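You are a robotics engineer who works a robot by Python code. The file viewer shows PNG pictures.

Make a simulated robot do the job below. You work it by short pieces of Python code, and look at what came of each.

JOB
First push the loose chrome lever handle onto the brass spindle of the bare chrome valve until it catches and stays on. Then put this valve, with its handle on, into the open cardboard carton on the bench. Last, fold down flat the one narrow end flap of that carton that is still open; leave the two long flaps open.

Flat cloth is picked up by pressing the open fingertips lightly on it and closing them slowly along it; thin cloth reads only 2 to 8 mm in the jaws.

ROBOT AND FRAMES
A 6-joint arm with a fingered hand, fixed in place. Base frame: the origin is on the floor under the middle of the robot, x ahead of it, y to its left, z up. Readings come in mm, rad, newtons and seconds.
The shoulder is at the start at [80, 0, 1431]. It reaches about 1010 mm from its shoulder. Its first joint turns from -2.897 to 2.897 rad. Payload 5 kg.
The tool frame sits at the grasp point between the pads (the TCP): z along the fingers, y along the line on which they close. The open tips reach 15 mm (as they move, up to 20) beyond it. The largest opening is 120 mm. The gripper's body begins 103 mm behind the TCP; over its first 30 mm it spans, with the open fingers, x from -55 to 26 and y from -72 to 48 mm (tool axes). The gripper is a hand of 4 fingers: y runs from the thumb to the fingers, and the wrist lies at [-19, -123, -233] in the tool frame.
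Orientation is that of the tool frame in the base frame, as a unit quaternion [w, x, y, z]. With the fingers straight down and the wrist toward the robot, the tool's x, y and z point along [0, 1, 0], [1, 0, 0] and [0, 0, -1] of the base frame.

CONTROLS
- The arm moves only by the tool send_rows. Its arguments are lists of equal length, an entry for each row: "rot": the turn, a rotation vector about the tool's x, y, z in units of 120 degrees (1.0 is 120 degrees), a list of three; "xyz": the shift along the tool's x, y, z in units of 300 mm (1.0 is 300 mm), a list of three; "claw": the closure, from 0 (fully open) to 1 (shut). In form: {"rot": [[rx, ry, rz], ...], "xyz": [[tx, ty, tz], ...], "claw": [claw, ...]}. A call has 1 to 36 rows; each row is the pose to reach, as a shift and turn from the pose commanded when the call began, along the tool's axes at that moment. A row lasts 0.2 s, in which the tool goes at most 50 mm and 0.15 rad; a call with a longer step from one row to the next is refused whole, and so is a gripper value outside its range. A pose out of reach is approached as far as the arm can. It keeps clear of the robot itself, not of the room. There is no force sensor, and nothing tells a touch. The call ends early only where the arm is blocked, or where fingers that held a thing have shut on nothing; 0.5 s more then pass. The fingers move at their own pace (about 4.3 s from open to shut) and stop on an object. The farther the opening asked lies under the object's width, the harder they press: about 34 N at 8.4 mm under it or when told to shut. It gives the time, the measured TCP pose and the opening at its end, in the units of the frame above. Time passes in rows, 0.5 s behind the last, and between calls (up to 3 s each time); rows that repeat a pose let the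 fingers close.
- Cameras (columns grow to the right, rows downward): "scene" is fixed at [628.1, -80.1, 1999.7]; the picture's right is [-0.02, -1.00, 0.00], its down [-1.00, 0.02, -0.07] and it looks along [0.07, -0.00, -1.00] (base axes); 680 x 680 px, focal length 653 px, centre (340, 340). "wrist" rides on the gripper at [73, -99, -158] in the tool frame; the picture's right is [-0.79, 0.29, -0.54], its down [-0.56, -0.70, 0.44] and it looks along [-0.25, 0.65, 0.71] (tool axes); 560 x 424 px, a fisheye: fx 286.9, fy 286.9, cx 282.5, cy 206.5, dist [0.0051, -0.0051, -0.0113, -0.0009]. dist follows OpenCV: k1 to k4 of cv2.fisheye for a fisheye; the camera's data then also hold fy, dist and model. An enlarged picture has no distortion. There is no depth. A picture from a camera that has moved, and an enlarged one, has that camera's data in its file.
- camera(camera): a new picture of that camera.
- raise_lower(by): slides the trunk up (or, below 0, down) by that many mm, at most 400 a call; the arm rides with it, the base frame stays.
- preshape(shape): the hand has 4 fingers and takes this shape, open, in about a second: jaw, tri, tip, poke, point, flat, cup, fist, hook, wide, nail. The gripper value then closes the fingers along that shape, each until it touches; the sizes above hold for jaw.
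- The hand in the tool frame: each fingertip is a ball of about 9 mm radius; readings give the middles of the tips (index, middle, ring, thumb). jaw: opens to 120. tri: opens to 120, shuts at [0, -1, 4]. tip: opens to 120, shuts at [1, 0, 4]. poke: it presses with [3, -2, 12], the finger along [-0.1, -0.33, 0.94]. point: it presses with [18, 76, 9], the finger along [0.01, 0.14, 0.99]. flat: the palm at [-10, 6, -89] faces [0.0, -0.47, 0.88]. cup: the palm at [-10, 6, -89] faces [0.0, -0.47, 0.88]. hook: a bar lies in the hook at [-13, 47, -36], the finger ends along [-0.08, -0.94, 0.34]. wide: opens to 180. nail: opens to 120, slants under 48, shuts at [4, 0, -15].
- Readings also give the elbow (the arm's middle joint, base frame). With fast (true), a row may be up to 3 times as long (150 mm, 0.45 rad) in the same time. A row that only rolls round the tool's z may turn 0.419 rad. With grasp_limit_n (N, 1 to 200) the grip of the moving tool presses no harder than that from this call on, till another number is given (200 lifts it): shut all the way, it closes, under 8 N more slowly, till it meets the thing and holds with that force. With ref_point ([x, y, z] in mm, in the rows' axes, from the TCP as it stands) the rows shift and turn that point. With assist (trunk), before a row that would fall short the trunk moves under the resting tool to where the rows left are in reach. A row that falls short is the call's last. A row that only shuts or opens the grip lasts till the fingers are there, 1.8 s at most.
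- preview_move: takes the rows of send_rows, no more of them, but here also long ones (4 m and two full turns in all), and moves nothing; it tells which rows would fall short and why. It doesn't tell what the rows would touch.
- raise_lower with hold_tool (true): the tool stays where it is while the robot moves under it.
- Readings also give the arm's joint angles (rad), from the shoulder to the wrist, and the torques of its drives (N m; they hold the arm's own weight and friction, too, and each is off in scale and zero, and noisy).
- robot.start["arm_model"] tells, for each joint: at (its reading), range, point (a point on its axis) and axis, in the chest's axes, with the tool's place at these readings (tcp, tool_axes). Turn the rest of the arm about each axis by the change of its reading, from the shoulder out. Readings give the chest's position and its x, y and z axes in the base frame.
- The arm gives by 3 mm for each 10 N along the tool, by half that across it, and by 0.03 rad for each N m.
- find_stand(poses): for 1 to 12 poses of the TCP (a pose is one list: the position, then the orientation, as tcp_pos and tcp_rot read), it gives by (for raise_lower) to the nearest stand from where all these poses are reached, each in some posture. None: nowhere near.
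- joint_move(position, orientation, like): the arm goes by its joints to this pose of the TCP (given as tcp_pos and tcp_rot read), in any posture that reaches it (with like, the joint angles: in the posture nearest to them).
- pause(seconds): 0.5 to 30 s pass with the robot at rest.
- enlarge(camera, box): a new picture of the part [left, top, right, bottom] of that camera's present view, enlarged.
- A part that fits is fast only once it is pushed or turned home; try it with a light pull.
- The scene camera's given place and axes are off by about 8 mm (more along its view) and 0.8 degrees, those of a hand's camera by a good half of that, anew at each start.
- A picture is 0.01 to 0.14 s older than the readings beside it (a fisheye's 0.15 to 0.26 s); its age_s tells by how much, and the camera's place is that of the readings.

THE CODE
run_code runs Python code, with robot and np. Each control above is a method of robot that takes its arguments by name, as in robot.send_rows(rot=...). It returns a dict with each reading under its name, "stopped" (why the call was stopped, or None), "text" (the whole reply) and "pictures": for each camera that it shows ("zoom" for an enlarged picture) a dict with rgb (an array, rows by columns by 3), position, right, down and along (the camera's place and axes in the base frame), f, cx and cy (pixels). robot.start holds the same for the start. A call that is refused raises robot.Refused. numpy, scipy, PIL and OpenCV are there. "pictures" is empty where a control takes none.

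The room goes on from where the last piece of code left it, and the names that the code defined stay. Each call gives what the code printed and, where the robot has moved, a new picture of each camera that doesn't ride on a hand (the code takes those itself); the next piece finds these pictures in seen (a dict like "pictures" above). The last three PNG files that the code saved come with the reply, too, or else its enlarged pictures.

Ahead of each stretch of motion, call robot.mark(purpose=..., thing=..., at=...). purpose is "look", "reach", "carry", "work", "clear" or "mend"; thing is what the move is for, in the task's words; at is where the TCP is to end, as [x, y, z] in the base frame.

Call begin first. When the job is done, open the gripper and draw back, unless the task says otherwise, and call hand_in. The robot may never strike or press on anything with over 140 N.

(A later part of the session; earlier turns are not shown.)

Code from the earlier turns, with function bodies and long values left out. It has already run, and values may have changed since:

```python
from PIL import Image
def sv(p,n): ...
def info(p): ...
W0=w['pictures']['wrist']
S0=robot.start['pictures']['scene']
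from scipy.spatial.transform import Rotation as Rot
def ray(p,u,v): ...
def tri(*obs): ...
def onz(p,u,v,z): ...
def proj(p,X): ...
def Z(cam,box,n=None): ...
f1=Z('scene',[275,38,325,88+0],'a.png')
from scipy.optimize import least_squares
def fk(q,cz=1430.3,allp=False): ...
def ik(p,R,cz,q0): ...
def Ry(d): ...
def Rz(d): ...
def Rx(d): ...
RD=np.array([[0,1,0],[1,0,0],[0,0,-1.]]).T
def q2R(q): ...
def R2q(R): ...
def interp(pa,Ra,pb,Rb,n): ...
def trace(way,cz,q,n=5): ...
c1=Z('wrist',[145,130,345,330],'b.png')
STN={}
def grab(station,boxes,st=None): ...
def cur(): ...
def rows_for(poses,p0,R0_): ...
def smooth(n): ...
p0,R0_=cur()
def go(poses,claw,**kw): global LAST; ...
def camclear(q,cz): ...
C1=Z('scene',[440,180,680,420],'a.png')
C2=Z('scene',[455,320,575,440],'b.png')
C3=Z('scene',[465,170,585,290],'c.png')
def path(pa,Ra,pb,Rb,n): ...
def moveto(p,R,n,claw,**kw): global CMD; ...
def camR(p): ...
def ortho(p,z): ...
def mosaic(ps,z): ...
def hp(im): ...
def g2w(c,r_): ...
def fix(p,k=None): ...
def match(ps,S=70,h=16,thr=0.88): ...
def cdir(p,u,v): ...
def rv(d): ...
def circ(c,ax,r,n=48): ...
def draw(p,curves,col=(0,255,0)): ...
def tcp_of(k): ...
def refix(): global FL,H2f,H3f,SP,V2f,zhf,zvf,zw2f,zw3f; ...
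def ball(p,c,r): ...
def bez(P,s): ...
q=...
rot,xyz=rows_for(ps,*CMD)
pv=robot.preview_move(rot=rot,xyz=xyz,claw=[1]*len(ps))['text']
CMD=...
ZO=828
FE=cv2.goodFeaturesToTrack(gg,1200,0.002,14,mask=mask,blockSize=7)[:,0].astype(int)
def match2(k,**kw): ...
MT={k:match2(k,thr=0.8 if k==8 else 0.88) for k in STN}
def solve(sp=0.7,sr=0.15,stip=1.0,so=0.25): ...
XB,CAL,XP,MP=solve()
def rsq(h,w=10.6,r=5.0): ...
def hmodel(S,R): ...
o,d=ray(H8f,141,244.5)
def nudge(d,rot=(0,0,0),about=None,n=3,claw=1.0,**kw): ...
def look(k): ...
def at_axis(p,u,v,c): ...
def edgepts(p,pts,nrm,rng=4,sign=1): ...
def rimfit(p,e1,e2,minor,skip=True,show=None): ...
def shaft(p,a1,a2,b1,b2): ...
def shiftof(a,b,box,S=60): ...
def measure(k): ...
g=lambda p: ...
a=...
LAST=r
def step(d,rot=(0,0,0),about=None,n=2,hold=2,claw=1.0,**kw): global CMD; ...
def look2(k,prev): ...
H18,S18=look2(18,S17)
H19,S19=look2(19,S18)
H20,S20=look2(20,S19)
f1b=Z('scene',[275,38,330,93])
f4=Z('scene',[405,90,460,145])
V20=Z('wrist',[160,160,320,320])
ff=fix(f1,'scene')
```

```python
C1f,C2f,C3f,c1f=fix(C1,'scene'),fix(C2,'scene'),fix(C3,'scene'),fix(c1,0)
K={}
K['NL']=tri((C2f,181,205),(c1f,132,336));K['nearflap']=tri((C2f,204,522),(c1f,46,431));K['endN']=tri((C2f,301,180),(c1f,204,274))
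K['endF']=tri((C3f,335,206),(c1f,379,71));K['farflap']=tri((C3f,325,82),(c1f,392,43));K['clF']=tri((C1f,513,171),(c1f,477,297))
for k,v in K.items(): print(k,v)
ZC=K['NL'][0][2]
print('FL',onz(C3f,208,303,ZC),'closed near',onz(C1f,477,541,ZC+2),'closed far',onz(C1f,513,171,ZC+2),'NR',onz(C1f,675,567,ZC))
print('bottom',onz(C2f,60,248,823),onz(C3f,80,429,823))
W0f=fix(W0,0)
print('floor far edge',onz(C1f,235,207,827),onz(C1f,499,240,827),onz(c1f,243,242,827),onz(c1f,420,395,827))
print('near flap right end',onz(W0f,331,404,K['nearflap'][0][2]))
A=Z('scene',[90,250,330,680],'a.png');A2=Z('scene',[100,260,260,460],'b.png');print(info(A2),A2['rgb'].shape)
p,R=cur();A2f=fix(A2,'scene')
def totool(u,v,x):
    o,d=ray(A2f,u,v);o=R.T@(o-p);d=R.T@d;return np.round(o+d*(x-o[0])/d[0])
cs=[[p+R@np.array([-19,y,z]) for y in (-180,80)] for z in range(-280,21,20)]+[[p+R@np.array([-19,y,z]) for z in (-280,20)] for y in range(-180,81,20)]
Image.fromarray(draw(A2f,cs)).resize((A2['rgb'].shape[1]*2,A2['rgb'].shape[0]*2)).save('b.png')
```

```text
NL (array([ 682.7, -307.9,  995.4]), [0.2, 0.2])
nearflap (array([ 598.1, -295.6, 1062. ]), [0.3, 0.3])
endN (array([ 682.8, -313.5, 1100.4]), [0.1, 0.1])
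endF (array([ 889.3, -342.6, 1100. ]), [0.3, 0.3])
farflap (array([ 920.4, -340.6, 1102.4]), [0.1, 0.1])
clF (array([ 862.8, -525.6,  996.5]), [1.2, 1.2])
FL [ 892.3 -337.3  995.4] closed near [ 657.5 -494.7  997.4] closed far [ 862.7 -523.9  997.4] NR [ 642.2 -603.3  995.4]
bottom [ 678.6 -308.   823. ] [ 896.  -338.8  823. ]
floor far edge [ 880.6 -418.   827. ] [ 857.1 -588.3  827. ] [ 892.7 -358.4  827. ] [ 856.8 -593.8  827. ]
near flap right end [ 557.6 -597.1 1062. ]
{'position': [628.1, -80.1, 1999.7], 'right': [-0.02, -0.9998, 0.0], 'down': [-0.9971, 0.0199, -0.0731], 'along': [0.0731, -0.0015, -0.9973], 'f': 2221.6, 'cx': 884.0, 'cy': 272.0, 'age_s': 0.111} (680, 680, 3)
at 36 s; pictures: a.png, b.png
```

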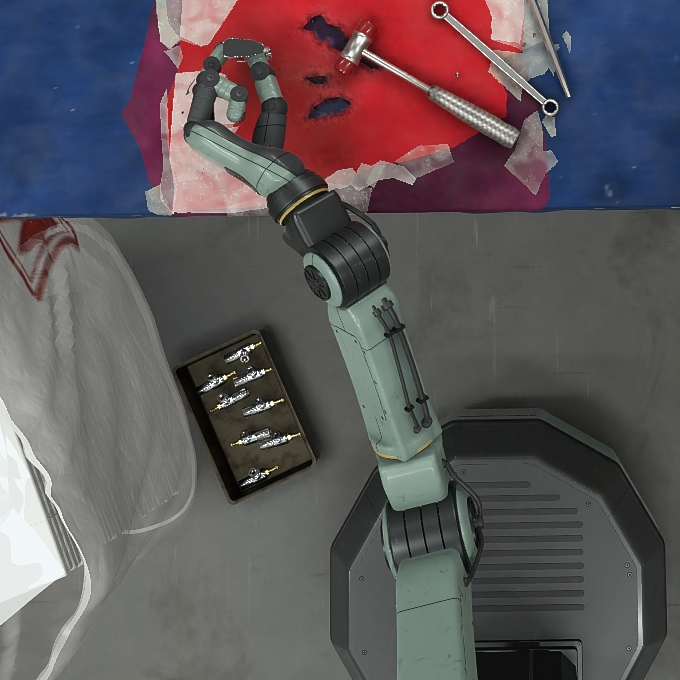

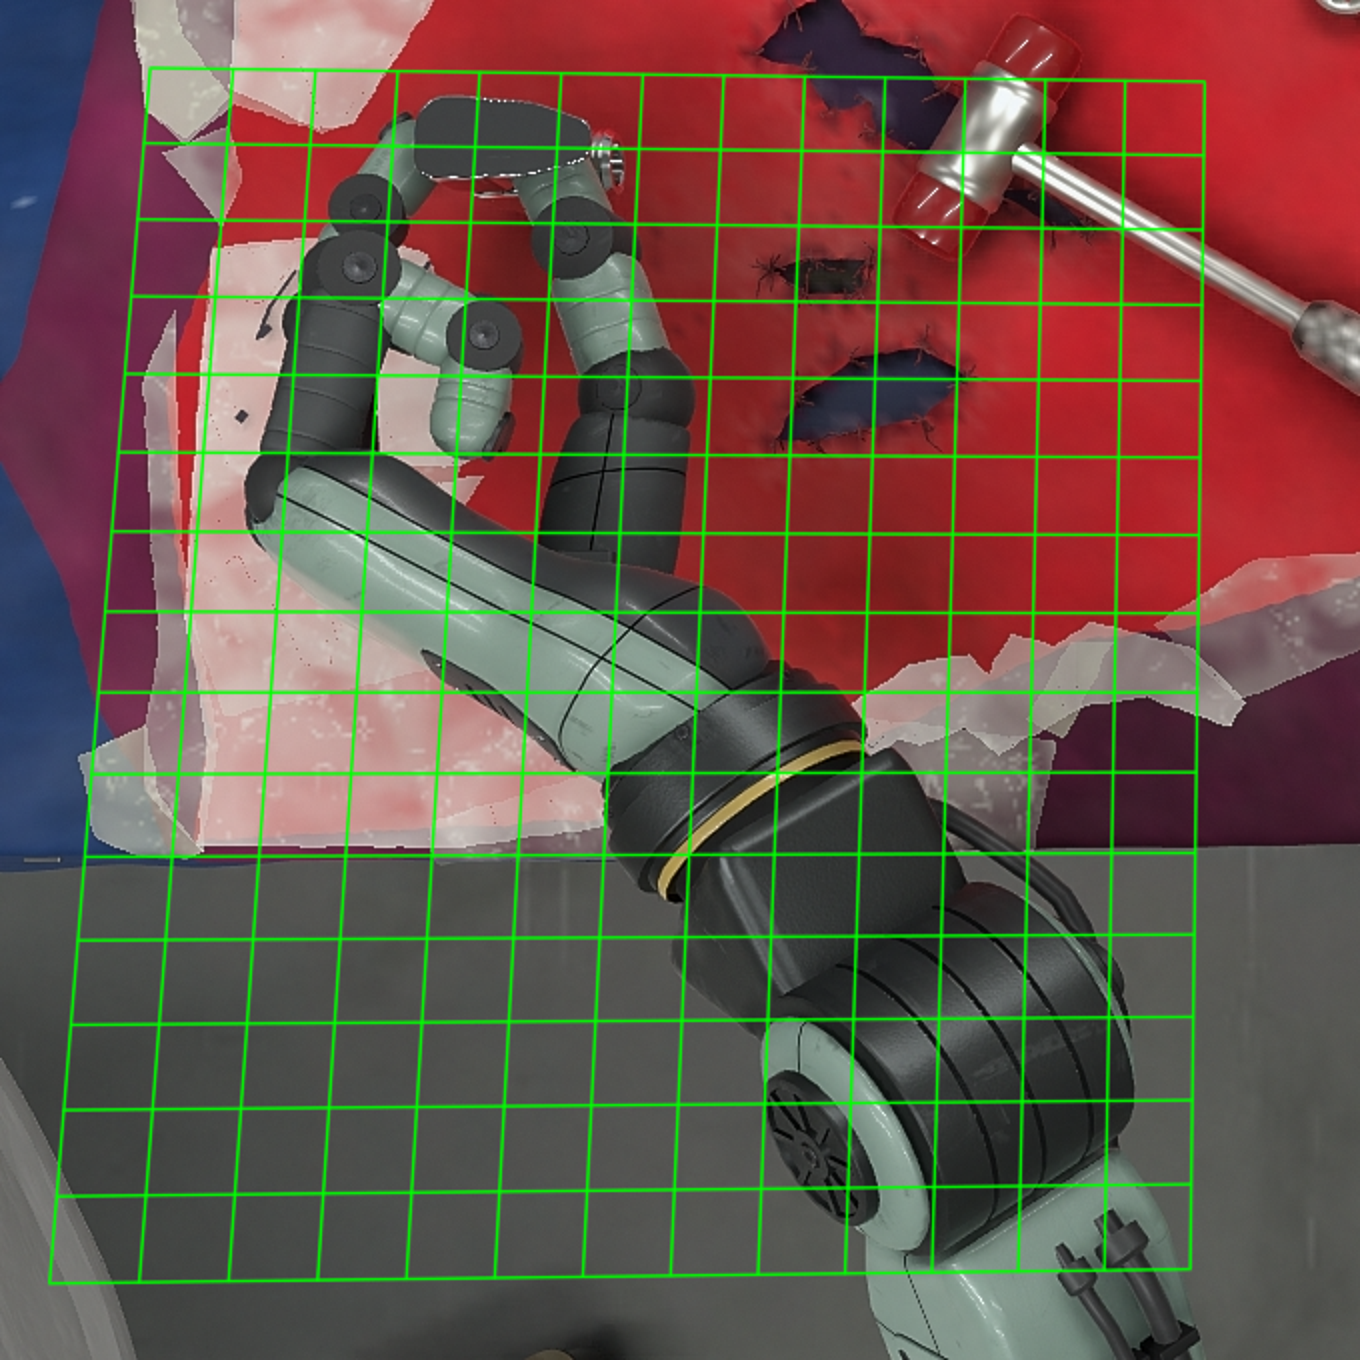

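```python
CO=np.array([680.,-307.,0]);EU=np.array([0.990,-0.140,0]);EV=np.array([-0.140,-0.990,0]);EZ=np.array([0,0,1.])
def cw(u,v,z): return CO+u*EU+v*EV+z*EZ
def wc(p): p=np.array(p)-CO;return np.array([p@EU,p@EV,p[2]])
def rect(o,a,b): o=cw(*o);return o,cw(*a)-o,cw(*b)-o
PAN={'near':rect((2,0,823),(2,300,823),(2,0,996)),'far':rect((216,0,823),(216,300,823),(216,0,996)),
 'left':rect((0,2,823),(218,2,823),(0,2,996)),'right':rect((0,298,823),(218,298,823),(0,298,996)),
 'closed':rect((2,190,997),(216,190,997),(2,300,997)),'end':rect((3,2,996),(213,2,996),(3,6,1101)),
 'nflap':rect((2,0,996),(2,300,996),(-83,0,1062)),'fflap':rect((216,0,996),(216,300,996),(243,0,1103))}
def seg(a,b,r1,r2=None,n=4): return [list(np.array(a)*(1-s)+np.array(b)*s)+[r1+((r2 or r1)-r1)*s] for s in np.linspace(0,1,n)]
def handmodel(op=20):
    h=op/2+9
    return np.array(seg((0,h,4),(2,h+13,-16),9,11,3)+seg((2,h+13,-16),(5,35+h/3,-42),11)+seg((5,35+h/3,-42),(12,40,-87),11,13)
 +seg((-14,33,-38),(-14,44,-84),12)+seg((-14,33,-38),(-12,3,-48),11)+seg((-36,22,-42),(-42,35,-92),12)+seg((-36,22,-42),(-34,-7,-57),11)
 +seg((0,-h,3),(0,-h-7,-23),10,13)+seg((0,-h-7,-23),(3,-25-h/2,-60),13,16)+seg((3,-25-h/2,-60),(8,-30,-110),16,19)
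 +sum([seg((x,35,-92),(x*0.8-4,-45,-145),14,22,6) for x in (-46,-26,-6,14)],[])
 +seg((-19,-65,-167),(-19,-95,-200),37)+[[-19,-123,-233,50]]+seg((15,-75,-172),(60,-100,-168),9)+[[78,-108,-168,21]],float)
HM=handmodel(35)
def body(q,cz,hm=None):
    hm=HM if hm is None else hm
    p,R,pts=fk(q,cz,True)
    a=np.c_[hm[:,:3]@R.T+p,hm[:,3]]
    return np.vstack([a,seg(pts[5],pts[4],38,42,10),seg(pts[4],pts[3],42,52,4),seg(pts[3],pts[1],48,48,10)])
def clear(B,pans=None):
    out={}
    for k,(o,a,b) in (pans or PAN).items():
        d=B[:,:3]-o;s=np.clip(d@a/(a@a),0,1);t=np.clip(d@b/(b@b),0,1)
        dd=np.linalg.norm(d-np.outer(s,a)-np.outer(t,b),axis=1)-B[:,3]-2;out[k]=(round(float(dd.min()),1),int(dd.argmin()))
    return out
def minclear(B,pans=None):
    c=clear(B,pans);k=min(c,key=lambda k:c[k][0]);return c[k][0],k,c[k][1]
rng=np.random.default_rng(0)
def search(gen,N=700):
    best=[]
    for i in range(N):
        par,p,R,cz=gen()
        wv=p+R@np.array([-19,-123,-233])-np.array([80,0,cz])
        if np.linalg.norm(wv)>742: continue
        q,e=ik(p,R,cz,np.array([0.6,0.9,0,0.8,0.3,-1.5,-0.4]))
        if e>0.5: continue
        best.append((minclear(body(q,cz)),np.round(par),round(cz),q))
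    best.sort(key=lambda b:-b[0][0])
    for b in best[:5]: print(b)
def genA():
    par=[rng.uniform(30,170),rng.uniform(30,150),rng.uniform(-90,90),rng.uniform(-10,35),rng.uniform(-10,25)]
    return par,cw(par[0],par[1],846),Rz(par[2])@RD@Rx(par[3])@Ry(-par[4]*0),rng.uniform(1100,1400)
def genB():
    par=[rng.uniform(40,170),rng.uniform(40,150),rng.uniform(-70,40),rng.uniform(0,15)]
    return par,cw(par[0],par[1],905),Rz(par[2])@RD@Rx(par[3]),rng.uniform(1150,1450)
print((RD@Rx(20))@np.array([-19,-123,-233]))
print('side');search(genA,6000);print('top');search(genB,4000)
```

```text
[-35.891 -19.    261.017]
side
((-5.3, 'nflap', 77), array([ 72.,  62., -17.,  15.,  14.]), 1303, array([ 0.564,  1.032,  0.   ,  0.58 ,  0.108, -1.24 , -0.289]))
((-6.3, 'end', 69), array([ 60.,  44., -15.,  11.,  14.]), 1360, array([ 0.556,  0.878,  0.   ,  0.713,  0.135, -1.165, -0.316]))
((-6.7, 'near', 44), array([ 37.,  50., -60.,  26.,  -6.]), 1320, array([ 0.538,  1.024,  0.   ,  0.566, -0.096, -1.416,  0.509]))
((-7.3, 'end', 71), array([ 45.,  67., -21.,  20.,  22.]), 1315, array([ 0.574,  1.024,  0.   ,  0.573,  0.06 , -1.31 , -0.207]))
((-8.4, 'end', 67), array([ 75.,  46., -20.,  11.,  13.]), 1366, array([ 0.542,  0.95 ,  0.   ,  0.551,  0.097, -1.062, -0.225]))
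top
((20.6, 'nflap', 72), array([103.,  69.,  14.,   0.]), 1282, array([ 0.649,  1.123,  0.   ,  0.555,  0.511, -1.278, -0.943]))
((20.3, 'left', 57), array([79., 72., 22.,  6.]), 1234, array([ 0.651,  1.193,  0.   ,  0.577,  0.465, -1.477, -1.005]))
((20.3, 'nflap', 78), array([70., 76., 24.,  8.]), 1200, array([ 0.649,  1.243,  0.   ,  0.581,  0.432, -1.565, -1.009]))
((18.0, 'nflap', 72), array([ 76., 103.,  -1.,   2.]), 1337, array([ 0.676,  0.966,  0.   ,  0.73 ,  0.383, -1.215, -0.702]))
((17.8, 'nflap', 78), array([79., 99., 10.,  8.]), 1193, array([ 0.662,  1.236,  0.   ,  0.615,  0.374, -1.499, -0.801]))
at 36 s; pictures: none, as the robot has not moved
```

```python
robot.mark(purpose='clear',thing='handle on the spindle',at=[785,243,902])
dR=rv(np.array([-4.5,-4.5,0]));ab=np.array([823,245,890.])
pu=ab+dR@(CMD[0]-ab)+np.array([0,-0.2,9.5]);Ru=dR@CMD[1]
ps=path(CMD[0],CMD[1],pu,Ru,3)+[(pu,Ru)]
r=go(ps,[1,1,1,0.58],frm=CMD,grasp_limit_n=12);CMD=ps[-1]
H21,S21=look2(21,S20)
```

```text
time_s: 37.7
tcp_pos: [816.7, 242.7, 897.6]
tcp_rot: [0.659, 0.003, 0.752, 0.004]
gripper_width: 50.0
shape: tip
fingertips: [[0.3, 34.6, 5.2], [-10.5, -4.4, -56.5], [-33.2, -8.7, -66.5], [-0.1, -35.2, 3.2]]
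joint angles: [-0.23, 0.435, 0.0, 1.644, 0.656, -0.73, -2.046]
joint torques: [0.32, 23.93, 0.78, 10.8, 0.86, 1.9, 0.0]
elbow: [280.3, 48.1, 812.6]
joints allow a turn about the tool's z of: [0.524, -1.92]
trunk travel left (down, up): [-447.0, 393.0]
chest position: [0.2, 0.0, 1167.0]
chest axes: [[1.0, 0.0, -0.0001], [0.0, 1.0, 0.0], [0.0001, 0.0, 1.0]] 
stopped: None
Traceback (most recent call last):
  File "code48", line 7, in <module>
    H21,S21=look2(21,S20)
            ~~~~~^^^^^^^^
  File "code40", line 11, in look2
    d,m=shiftof(S11,S,(490,262,540,392),30);print('outlet px',d,'spindle top shift',np.array([-d[1],-d[0]])*0.155*79/42)
        ~~~~~~~^^^^^^^^^^^^^^^^^^^^^^^^^^^^
  File "code35", line 7, in shiftof
    dx=0.5*(s[y,x-1]-s[y,x+1])/(s[y,x-1]-2*s[y,x]+s[y,x+1]);dy=0.5*(s[y-1,x]-s[y+1,x])/(s[y-1,x]-2*s[y,x]+s[y+1,x])
                     ~^^^^^^^
IndexError: index 61 is out of bounds for axis 1 with size 61
at 38 s; pictures: scene, b.png, a.png, c.png
```

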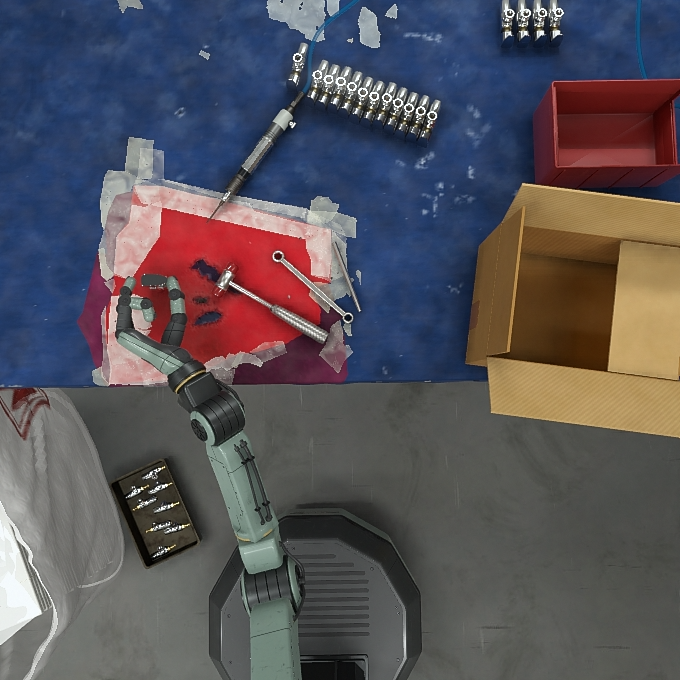

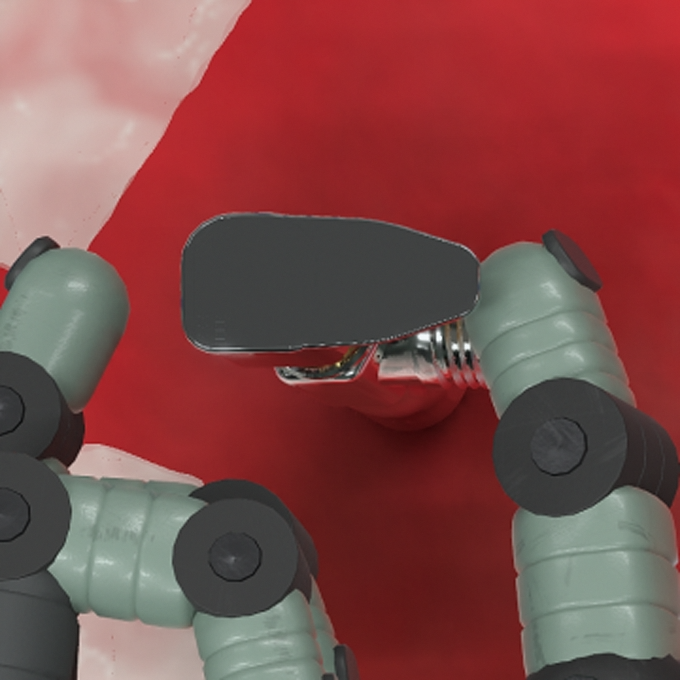

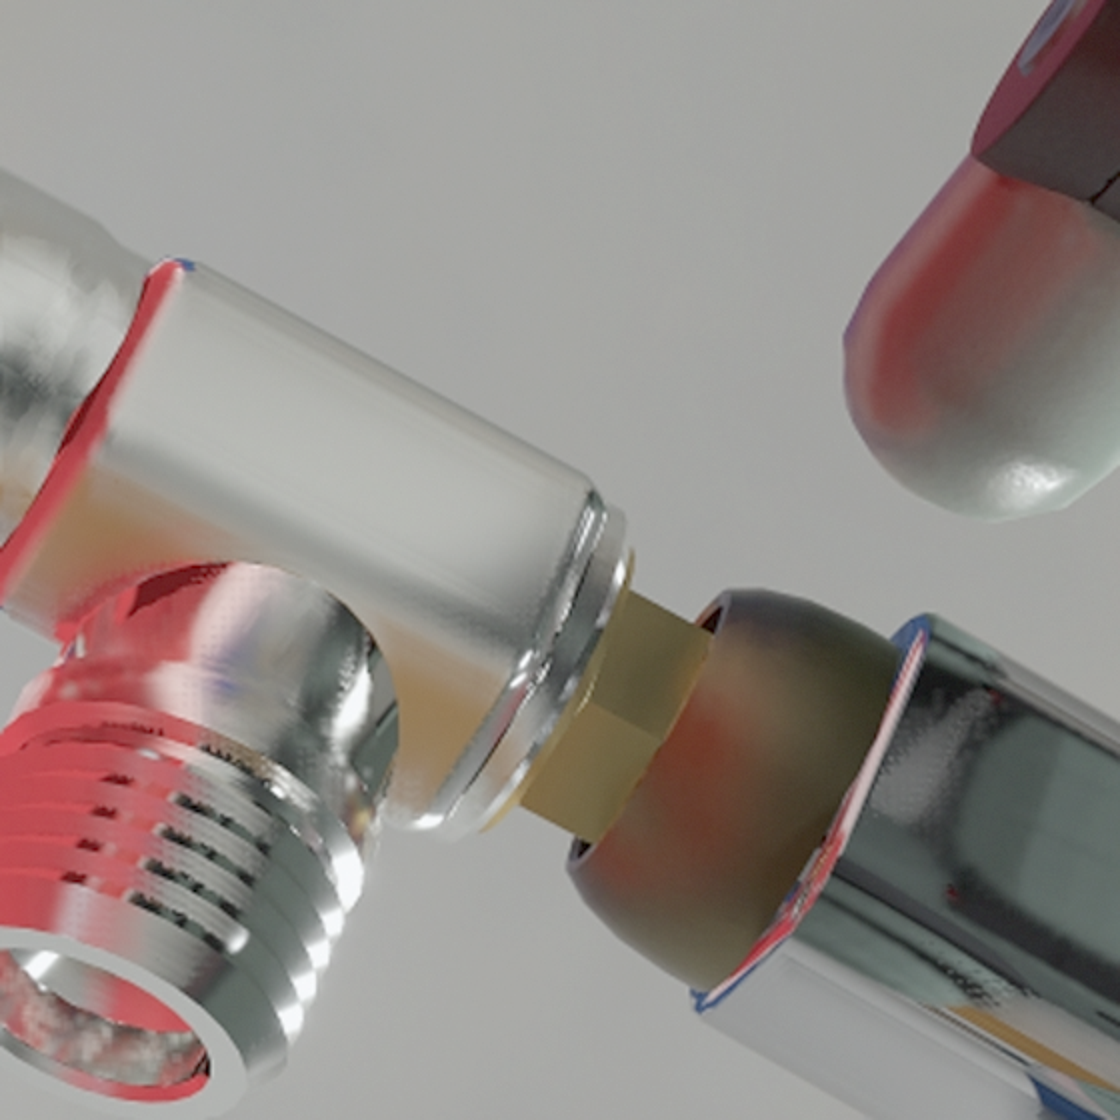

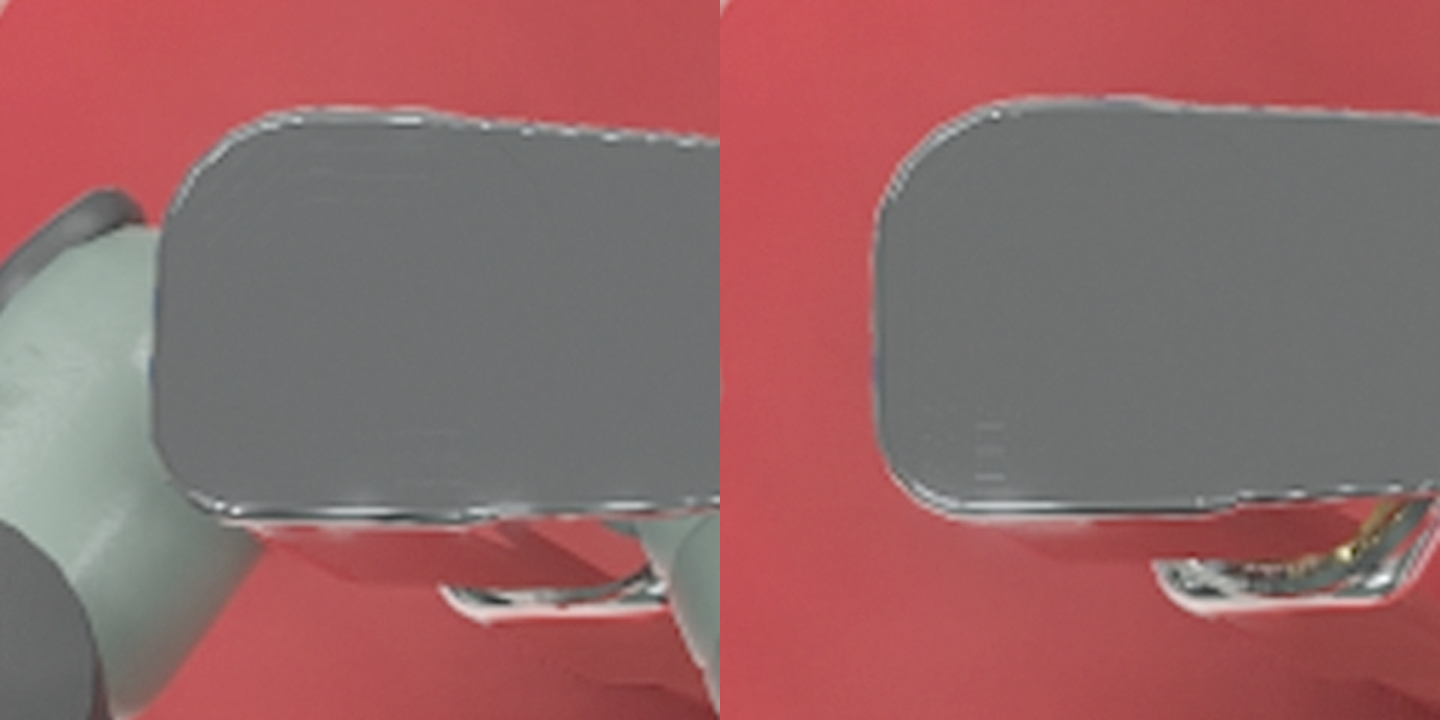

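```python
print('top',onz(fix(S21,'scene'),249.5,281,914.8),onz(fix(S21,'scene'),481,282,914.8))
d=np.array([-0.09,-0.35,0.935]);d/=np.linalg.norm(d)
a=RD@d;axr=np.cross(a,[0,0,-1]);RP=Rot.from_rotvec(axr/np.linalg.norm(axr)*np.arcsin(np.linalg.norm(axr))).as_matrix()@RD
PP=np.array([3,-2,12.])
pe=np.array([823.2,246.1,940])-RP@PP;print(pe)
rvv=Rot.from_matrix(CMD[1].T@RP).as_rotvec();print(np.linalg.norm(rvv))
p0=CMD[0]
ps=[(p0+[-10,0,1],CMD[1]),(p0+[-24,0,3],CMD[1])]
n=17
for i in range(1,n+1):
    s=i/n;a=0.6*s+0.4*(3*s*s-2*s**3);s2=1-(1-s)**1.3
    ps.append((bez([p0+[-24,0,3],p0+[-70,0,12],[775,246,985],pe],s2),CMD[1]@Rot.from_rotvec(rvv*a).as_matrix()))
VAL=np.array(seg((823.5,246,834),(823.5,246,904),12,12,8)+seg((823.5,236,864.7),(823.5,226,864.7),10,10,2)+[[823+dx,y,914,1.5] for dx in(-9,0,9) for y in (213,222,232,242,255)],float)
q=np.array(LAST['joint angles']);hm=handmodel(52)
for p,R in ps:
    q,e=ik(p,R,1167,q);B=body(q,1167,hm)
    D=np.linalg.norm(B[:,None,:3]-VAL[None,:,:3],axis=2)-B[:,3:4]-VAL[:,3]
    low=(B[:,2]-B[:,3])[B[:,0]+B[:,3]>646].min()
    print(np.round(p),q,round(e,1),camclear(q,1167),'valve',round(D.min(),1),'low',round(low))
rot,xyz=rows_for(ps,*CMD)
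pv=robot.preview_move(rot=rot,xyz=xyz,claw=[0.58]*len(ps))['text'];print(pv)
```

```text
Traceback (most recent call last):
  File "code49", line 2, in <module>
    print('top',onz(fix(S21,'scene'),249.5,281,914.8),onz(fix(S21,'scene'),481,282,914.8))
                        ^^^
NameError: name 'S21' is not defined
at 38 s; pictures: none, as the robot has not moved
```

```python
S21=Z('scene',[125,255,185,315],'a.png');H21=Z('wrist',[232,205,302,275])
print('top',onz(fix(S21,'scene'),249.5,281,914.8),onz(fix(S21,'scene'),481,282,914.8))
d=np.array([-0.09,-0.35,0.935]);d/=np.linalg.norm(d)
a=RD@d;axr=np.cross(a,[0,0,-1]);RP=Rot.from_rotvec(axr/np.linalg.norm(axr)*np.arcsin(np.linalg.norm(axr))).as_matrix()@RD
PP=np.array([3,-2,12.])
pe=np.array([823.2,246.1,940])-RP@PP;print(pe)
rvv=Rot.from_matrix(CMD[1].T@RP).as_rotvec();print(np.linalg.norm(rvv))
p0=CMD[0]
ps=[(p0+[-10,0,1],CMD[1]),(p0+[-24,0,3],CMD[1])]
n=17
for i in range(1,n+1):
    s=i/n;a=0.6*s+0.4*(3*s*s-2*s**3);s2=1-(1-s)**1.3
    ps.append((bez([p0+[-24,0,3],p0+[-70,0,12],[775,246,985],pe],s2),CMD[1]@Rot.from_rotvec(rvv*a).as_matrix()))
VAL=np.array(seg((823.5,246,834),(823.5,246,904),12,12,8)+seg((823.5,236,864.7),(823.5,226,864.7),10,10,2)+[[823+dx,y,914,1.5] for dx in(-9,0,9) for y in (213,222,232,242,255)],float)
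q=np.array(LAST['joint angles']);hm=handmodel(52)
for p,R in ps:
    q,e=ik(p,R,1167,q);B=body(q,1167,hm)
    D=np.linalg.norm(B[:,None,:3]-VAL[None,:,:3],axis=2)-B[:,3:4]-VAL[:,3]
    low=(B[:,2]-B[:,3])[B[:,0]+B[:,3]>646].min()
    print(np.round(p),q,round(e,1),camclear(q,1167),'valve',round(D.min(),1),'low',round(low))
rot,xyz=rows_for(ps,*CMD)
pv=robot.preview_move(rot=rot,xyz=xyz,claw=[0.58]*len(ps))['text'];print(pv)
```

```text
top [822.7 245.1 914.8] [822.2 210.6 914.8]
[820.933 242.003 951.622]
1.885174435777294
[806. 244. 896.] [-0.237  0.41   0.     1.68   0.641 -0.733 -2.031] 0.0 120.8 valve 8.4 low 818
[792. 244. 898.] [-0.244  0.381  0.     1.732  0.617 -0.749 -2.003] 0.0 120.8 valve 14.2 low 882
[783. 244. 901.] [-0.262  0.364  0.     1.776  0.538 -0.746 -1.866] 0.0 120.8 valve 22.1 low 888
[776. 244. 906.] [-0.282  0.357  0.     1.812  0.445 -0.749 -1.707] 0.0 120.7 valve 28.3 low 891
[772. 244. 912.] [-0.303  0.359  0.     1.843  0.342 -0.762 -1.532] 0.0 120.3 valve 29.8 low 895
[770. 244. 919.] [-0.324  0.371  0.     1.865  0.235 -0.787 -1.347] 0.0 119.8 valve 31.3 low 899
[769. 244. 927.] [-0.344  0.391  0.     1.88   0.131 -0.824 -1.162] 0.0 119.2 valve 33.0 low 904
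[770. 244. 934.] [-0.362  0.418  0.     1.886  0.037 -0.872 -0.982] 0.0 118.7 valve 35.2 low 909
[772. 244. 940.] [-0.377  0.451  0.     1.883 -0.045 -0.929 -0.812] 0.0 118.4 valve 37.9 low 914
[775. 244. 947.] [-0.389  0.49   0.     1.872 -0.113 -0.991 -0.654] 0.0 118.4 valve 40.9 low 919
[779. 244. 952.] [-0.396  0.53   0.     1.853 -0.167 -1.054 -0.507] 0.0 118.7 valve 43.9 low 922
[784. 244. 956.] [-0.4    0.572  0.     1.827 -0.207 -1.116 -0.37 ] 0.0 119.2 valve 44.0 low 926
[790. 244. 958.] [-0.4    0.614  0.     1.796 -0.236 -1.175 -0.244] 0.0 119.8 valve 42.5 low 928
[795. 244. 960.] [-0.397  0.653  0.     1.76  -0.253 -1.227 -0.127] 0.0 120.3 valve 40.0 low 930
[801. 243. 960.] [-0.391  0.689  0.     1.721 -0.262 -1.273 -0.019] 0.0 120.6 valve 36.9 low 930
[807. 243. 959.] [-0.383  0.722  0.     1.681 -0.263 -1.311  0.079] 0.0 120.7 valve 33.4 low 930
[813. 243. 957.] [-0.374  0.749  0.     1.642 -0.259 -1.342  0.167] 0.0 120.7 valve 29.2 low 929
[818. 242. 954.] [-0.365  0.772  0.     1.606 -0.252 -1.366  0.244] 0.0 120.7 valve 25.0 low 928
[821. 242. 952.] [-0.358  0.79   0.     1.578 -0.243 -1.386  0.307] 0.0 120.7 valve 22.1 low 927
every row is in reach
fingertips at the last pose, as now bent (base frame): [[856.0, 241.0, 961.0], [799.0, 226.0, 1004.0], [791.0, 203.0, 1009.0], [790.0, 242.0, 939.0]]
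at 38 s; pictures: scene, a.png
```

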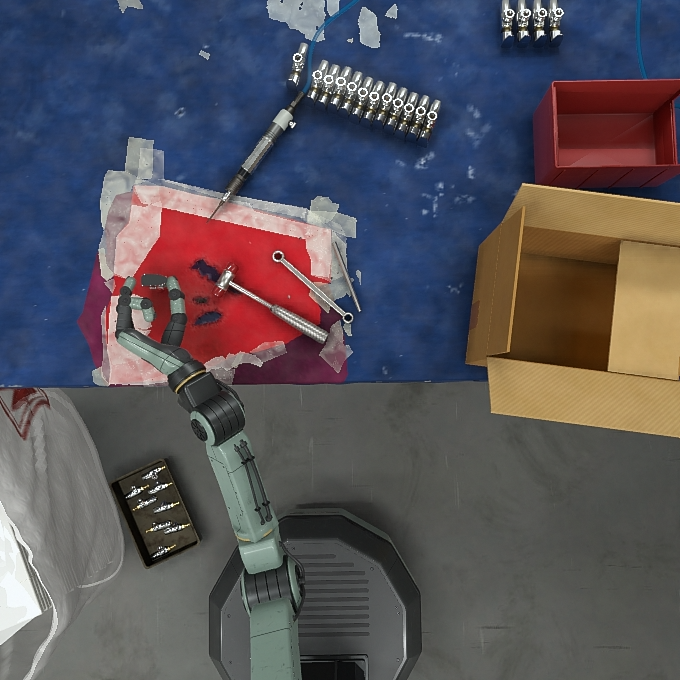

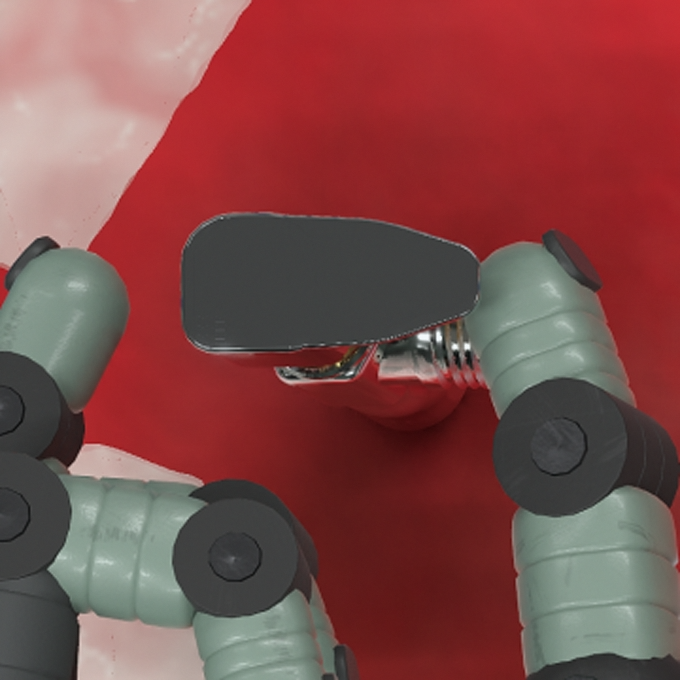

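```python
robot.mark(purpose='reach',thing='top of the handle',at=[821,242,927])
r=go(ps,0.58,frm=CMD);CMD=ps[-1]
r=robot.preshape(shape='poke');LAST=r;print(r['text'])
w=robot.camera(camera='wrist')['pictures']['wrist'];sv(w,'a.png')
F22=Z('wrist',[225,190,345,310],'b.png');S22=Z('scene',[115,245,195,325],'c.png')
```

```text
time_s: 42.0
tcp_pos: [822.3, 241.9, 955.3]
tcp_rot: [0.091, 0.695, 0.696, 0.156]
gripper_width: 50.6
shape: tip
fingertips: [[0.3, 34.6, 5.2], [-11.0, -4.3, -54.9], [-33.2, -8.7, -66.5], [-0.1, -35.2, 3.2]]
joint angles: [-0.356, 0.798, 0.0, 1.573, -0.239, -1.391, 0.305]
joint torques: [1.23, 29.48, 0.72, 9.84, -0.32, 1.95, -0.06]
elbow: [376.8, 112.5, 910.1]
joints allow a turn about the tool's z of: [1.745, -2.094]
trunk travel left (down, up): [-447.0, 393.0]
chest position: [0.2, 0.0, 1167.0]
chest axes: [[1.0, 0.0, -0.0001], [0.0, 1.0, -0.0001], [0.0001, 0.0001, 1.0]] 
stopped: None
time_s: 43.6
tcp_pos: [822.1, 241.7, 955.7]
tcp_rot: [0.093, 0.695, 0.695, 0.157]
gripper_width: 0.0
shape: poke
fingertips: [[3.2, 5.5, 4.8], [-11.5, -4.0, -50.3], [-32.8, -7.4, -59.9], [13.3, 1.7, -43.8]]
joint angles: [-0.356, 0.798, 0.0, 1.574, -0.239, -1.391, 0.304]
joint torques: [0.91, 29.35, 0.53, 9.39, -0.29, 1.84, -0.07]
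elbow: [377.3, 111.3, 907.5]
trunk travel left (down, up): [-447.0, 393.0]
chest position: [0.1, 0.0, 1167.0]
chest axes: [[1.0, 0.0, 0.0], [0.0, 1.0, -0.0001], [0.0, 0.0001, 1.0]]
at 44 s; pictures: scene, a.png, b.png, c.png
```

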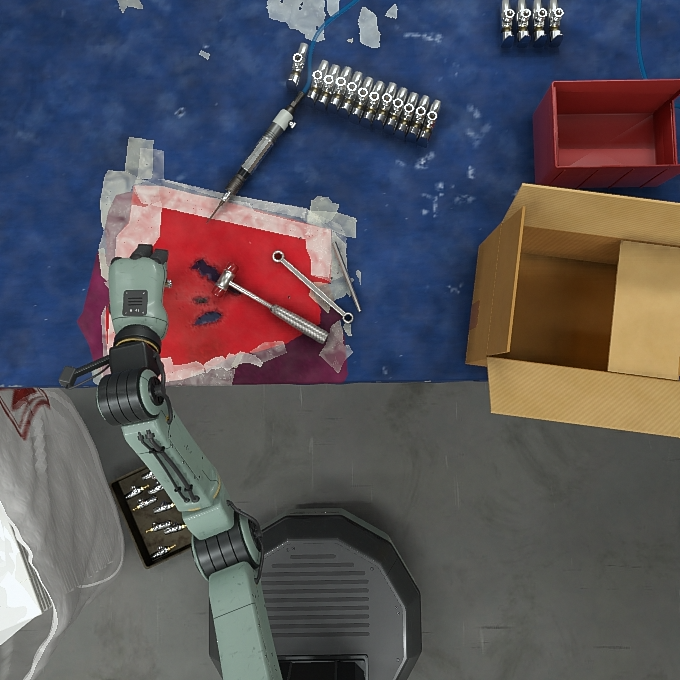

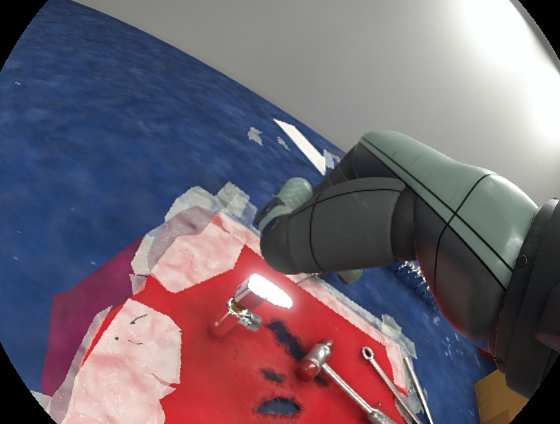

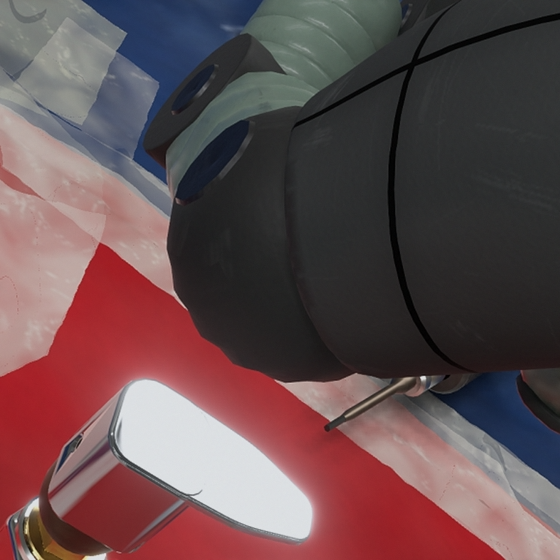

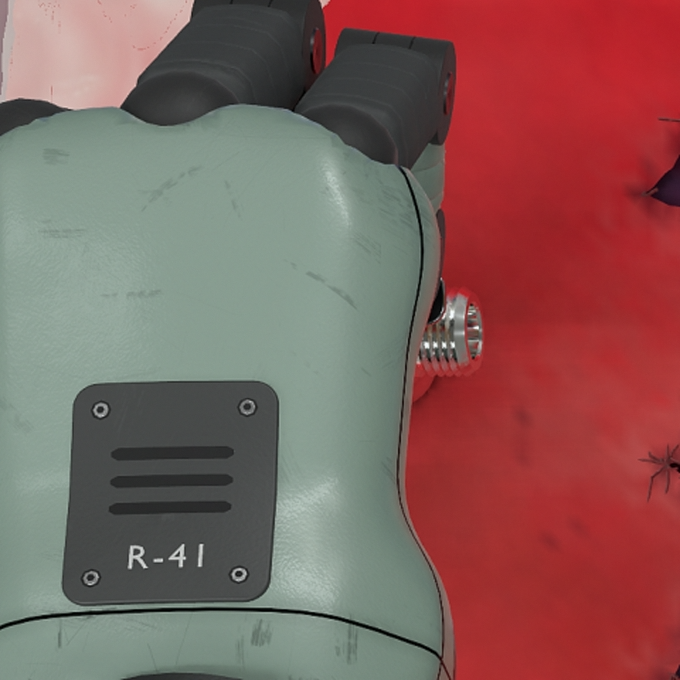

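```python
def locate(k,boxes):
    grab(k,boxes,LAST);m=match2(k,thr=0.82)
    f=STN[k]['full'];Rw=camR(f);ff_=fix(f);Rf=camR(ff_)
    Rs0=camR(S0);cs_,Rs=CAL['scene']
    ds=(np.array([g2w(*FE[i]) for i,_ in m])-S0['position'])@Rs0@Rs.T;zt=ZO+XB[12]+0.3
    X=cs_+ds*((zt-cs_[2])/ds[:,2])[:,None]
    ids=sorted({i for kk in MT for i,_ in MT[kk]});im={i:j for j,i in enumerate(ids)}
    for j,(i,_) in enumerate(m):
        if i in im: X[j]=XP[im[i]]
    B=(np.array([x for _,x in m])-f['position'])@Rw;B/=np.linalg.norm(B,axis=1)[:,None]
    def fn(x): return np.r_[np.cross(X-ff_['position']-x[:3],B@(rv(x[3:])@Rf).T).ravel()/0.3,x[:3]/1.0,x[3:]/0.2]
    s=least_squares(fn,np.zeros(6),loss='soft_l1');x=s.x
    CAL[k]=(ff_['position']+x[:3],rv(x[3:])@Rf);p,R=tcp_of(k)
    print('corr',x,'res',np.median(np.abs(s.fun))*0.3,'tcp',p,'vs cmd',p-CMD[0])
    return p,R
p,R=locate(22,[[60,270,210,420],[120,170,260,310],[220,290,430,420]])
print('tip',p+R@np.array(LAST['fingertips'][0]))
r=robot.camera(camera='wrist');print(r['text'])
F22=Z('wrist',[200,240,310,350]);Ff=fix(F22,22)
Image.fromarray(draw(Ff,hmodel(np.array([823.3,245.8,883.7]),np.eye(3))+[circ([823.5,246.1,823.7],[0,0,1],10),ball(Ff,p+R@np.array(LAST['fingertips'][0]),9)])).save('a.png')
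```

```text
261 202
corr [ 0.051  0.541 -1.396  0.046 -0.567  0.072] res 0.12054407673650758 tcp [821.899 242.309 952.711] vs cmd [0.966 0.307 1.089]
tip [828.68  245.855 950.482]
taken
at 44 s; pictures: a.png
```

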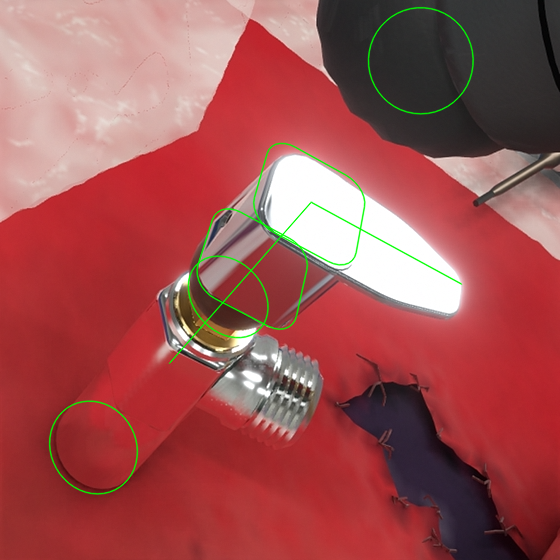

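```python
r=step([-3,0.1,-23],n=3,hold=1,claw=0.0)
p,R=locate(23,[[60,270,210,420],[120,170,260,310],[220,290,430,420]])
print('tip',p+R@np.array(LAST['fingertips'][0]))
F23=Z('wrist',[200,220,310,330]);Ff=fix(F23,23)
Image.fromarray(draw(Ff,[circ([823.5,246.1,823.7],[0,0,1],10),ball(Ff,p+R@np.array(LAST['fingertips'][0]),9)])).save('a.png')
S23=Z('scene',[125,255,185,315],'b.png')
```

```text
time_s: 44.6
tcp_pos: [818.7, 241.6, 931.2]
tcp_rot: [0.092, 0.695, 0.696, 0.157]
gripper_width: 0.0
shape: poke
fingertips: [[4.3, 1.9, 4.2], [-11.8, -3.8, -56.8], [-33.1, -8.1, -64.8], [8.0, -3.5, -49.1]]
joint angles: [-0.358, 0.756, 0.0, 1.576, -0.244, -1.354, 0.314]
joint torques: [0.28, 29.1, 0.39, 9.73, -0.35, 2.0, 0.07]
elbow: [367.9, 108.9, 900.5]
joints allow a turn about the tool's z of: [1.745, -2.094]
trunk travel left (down, up): [-447.0, 393.0]
chest position: [0.2, 0.0, 1167.0]
chest axes: [[1.0, 0.0, -0.0001], [0.0, 1.0, -0.0001], [0.0001, 0.0001, 1.0]] 
stopped: None
206 163
corr [-1.473  1.58  -1.264  0.049 -0.58   0.04 ] res 0.10556872323656209 tcp [819.206 242.418 931.827] vs cmd [1.273 0.315 3.205]
tip [822.394 247.055 928.987]
at 45 s; pictures: scene, a.png, b.png
```

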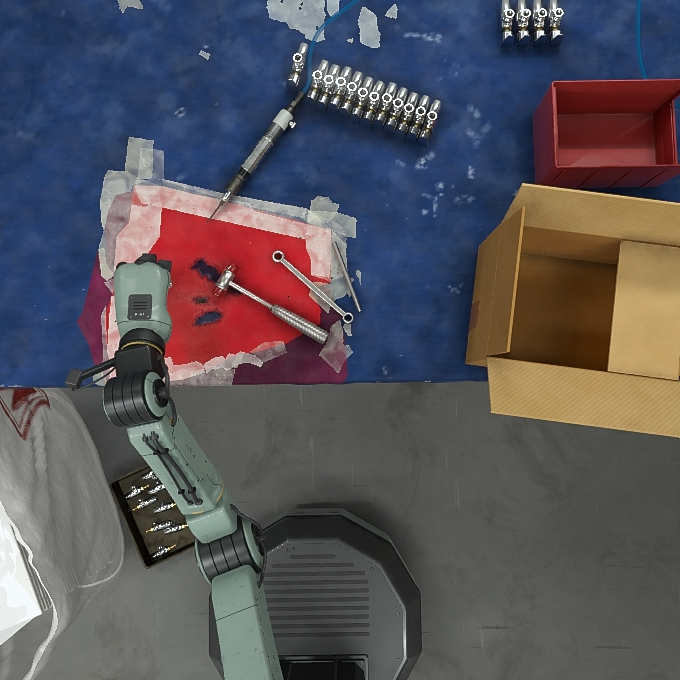

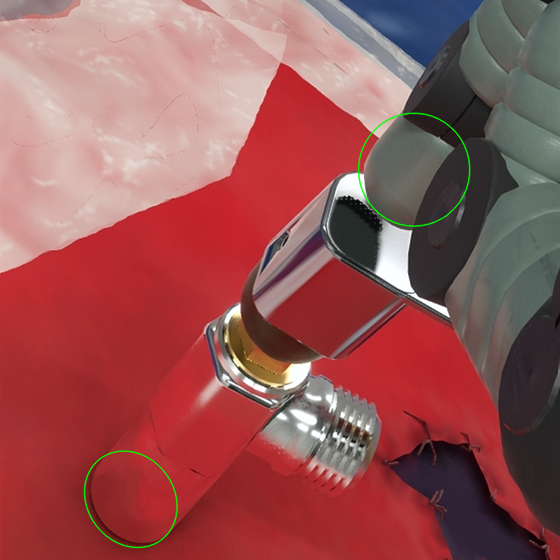

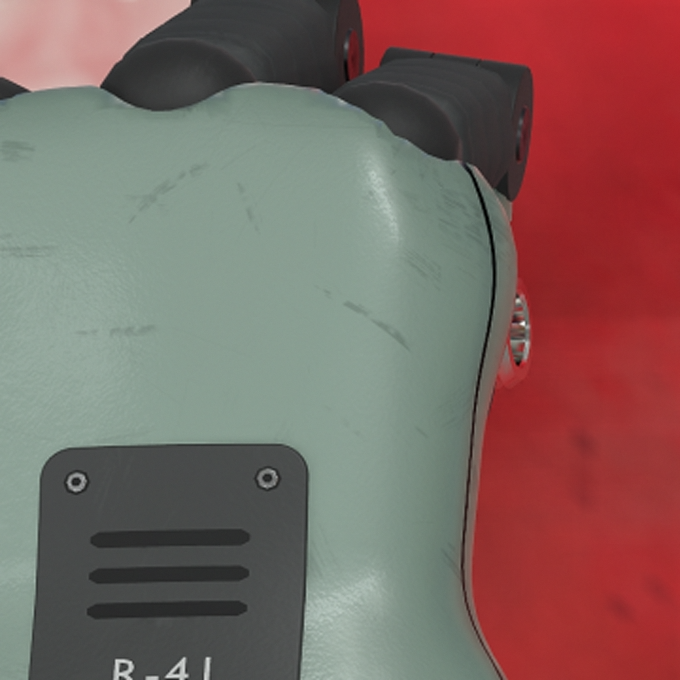

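```python
robot.mark(purpose='work',thing='press the handle home on the spindle',at=[820,241,912])
def look3():
    F=Z('wrist',[215,215,305,305]);Image.fromarray(g(F)).resize((1120,1120),Image.BICUBIC).save('a.png')
    S=Z('scene',[125,255,185,315],'b.png');return F,S
r=step([1.3,-0.7,-15],n=5,hold=1,claw=0.0)
F24,S24=look3()
```

```text
time_s: 45.8
tcp_pos: [820.5, 242.5, 923.2]
tcp_rot: [0.094, 0.694, 0.695, 0.163]
gripper_width: 0.0
shape: poke
fingertips: [[3.3, 2.3, 4.6], [-11.8, -3.8, -56.8], [-33.1, -8.1, -64.8], [8.0, -3.5, -49.1]]
joint angles: [-0.356, 0.74, 0.0, 1.573, -0.243, -1.323, 0.321]
joint torques: [0.93, 18.07, 0.9, 3.95, -0.28, -0.83, -0.31]
elbow: [361.9, 107.7, 892.5]
joints allow a turn about the tool's z of: [1.745, -2.094]
trunk travel left (down, up): [-447.0, 393.0]
chest position: [-1.1, -0.8, 1167.9]
chest axes: [[1.0, 0.0001, 0.0014], [-0.0001, 1.0, 0.0003], [-0.0014, -0.0003, 1.0]] 
stopped: None
at 46 s; pictures: scene, a.png, b.png
```

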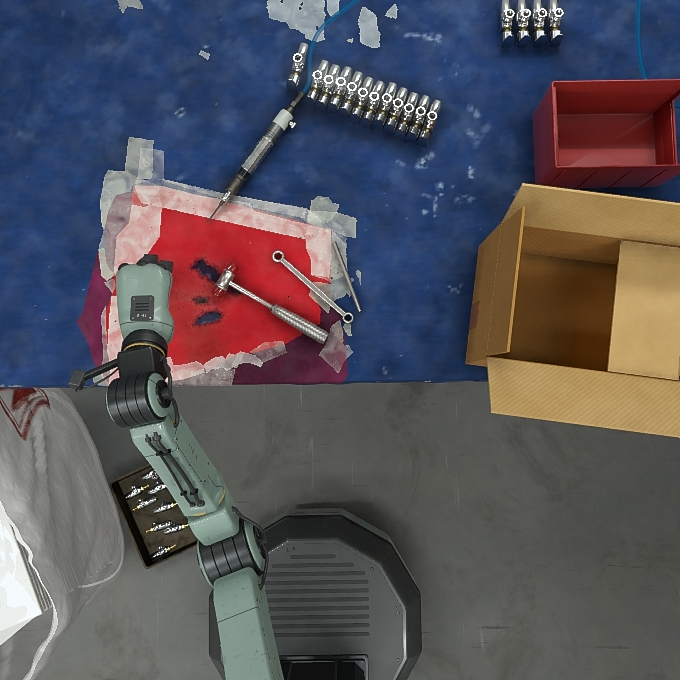

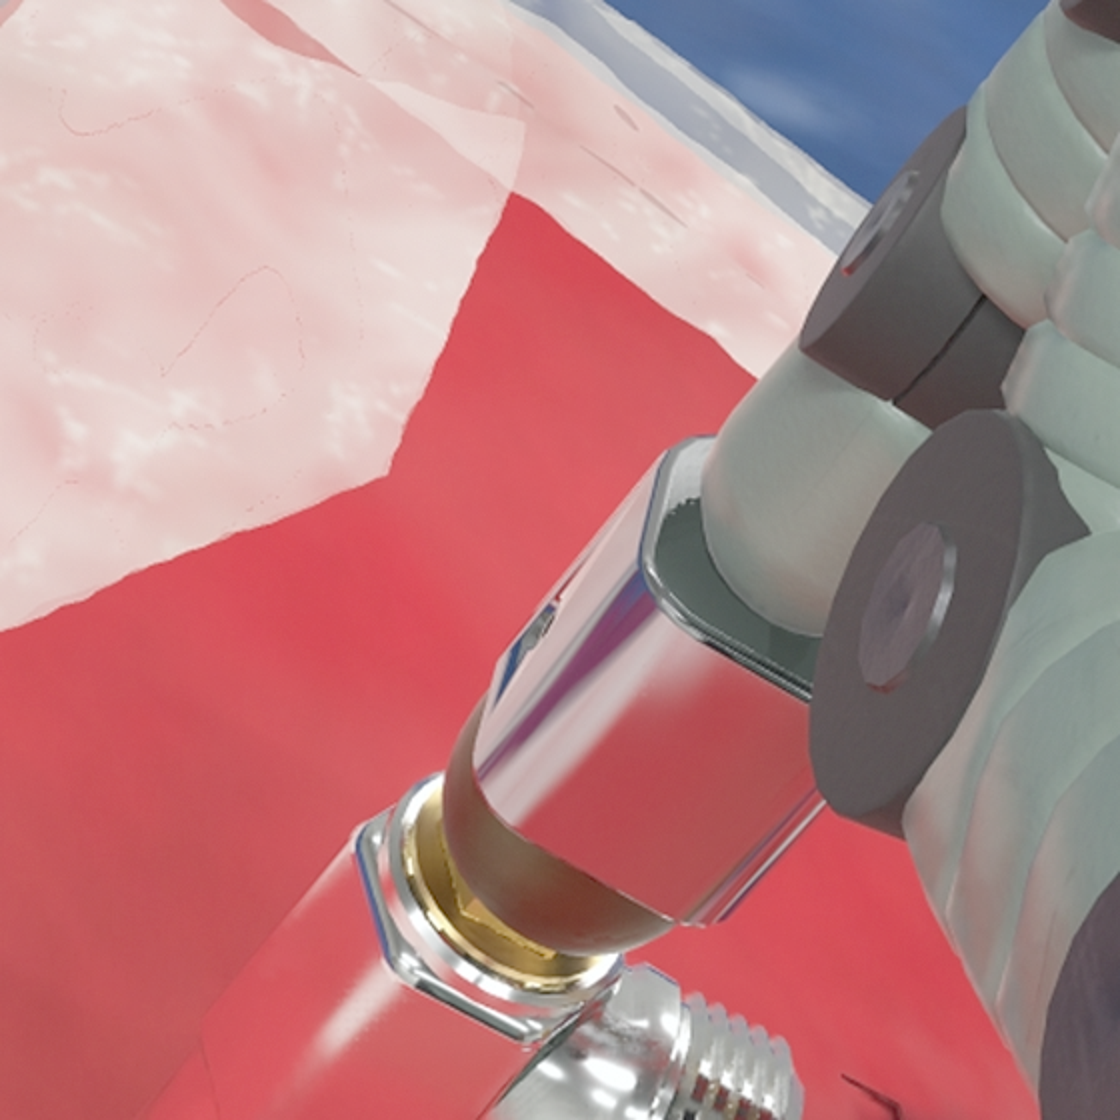

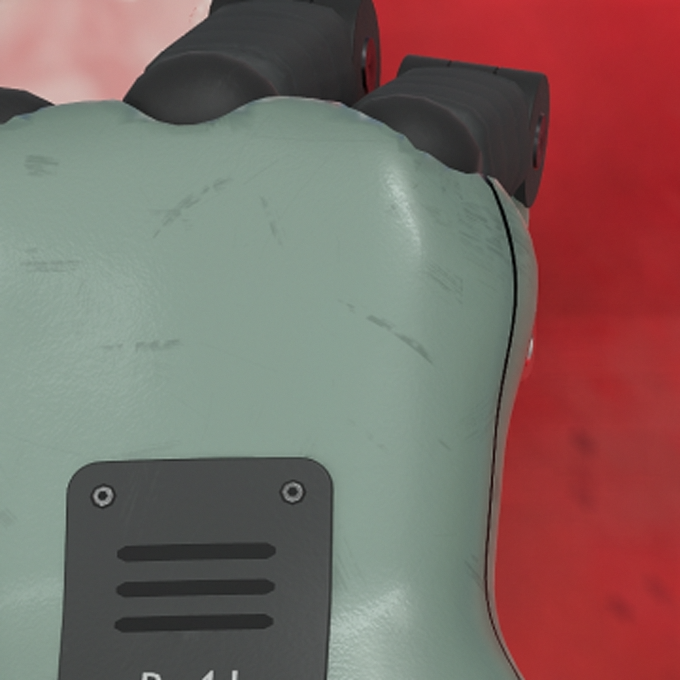

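```python
r=step([-0.5,-0.2,-8],n=4,hold=1,claw=0.0)
F25,S25=look3()
```

```text
time_s: 47.3
tcp_pos: [818.6, 240.7, 923.9]
tcp_rot: [0.099, 0.692, 0.695, 0.168]
gripper_width: 0.0
shape: poke
fingertips: [[3.3, 2.3, 4.6], [-11.8, -3.8, -56.8], [-33.1, -8.1, -64.8], [8.0, -3.5, -49.1]]
joint angles: [-0.356, 0.73, 0.0, 1.58, -0.244, -1.307, 0.325]
joint torques: [1.45, 11.06, 0.84, -0.66, -0.16, -2.75, -0.61]
elbow: [363.2, 105.2, 891.9]
joints allow a turn about the tool's z of: [1.745, -2.094]
trunk travel left (down, up): [-447.0, 393.0]
chest position: [-1.6, -1.1, 1167.1]
chest axes: [[1.0, 0.0, 0.0024], [0.0, 1.0, 0.0006], [-0.0024, -0.0006, 1.0]] 
stopped: None
at 47 s; pictures: scene, a.png, b.png
```

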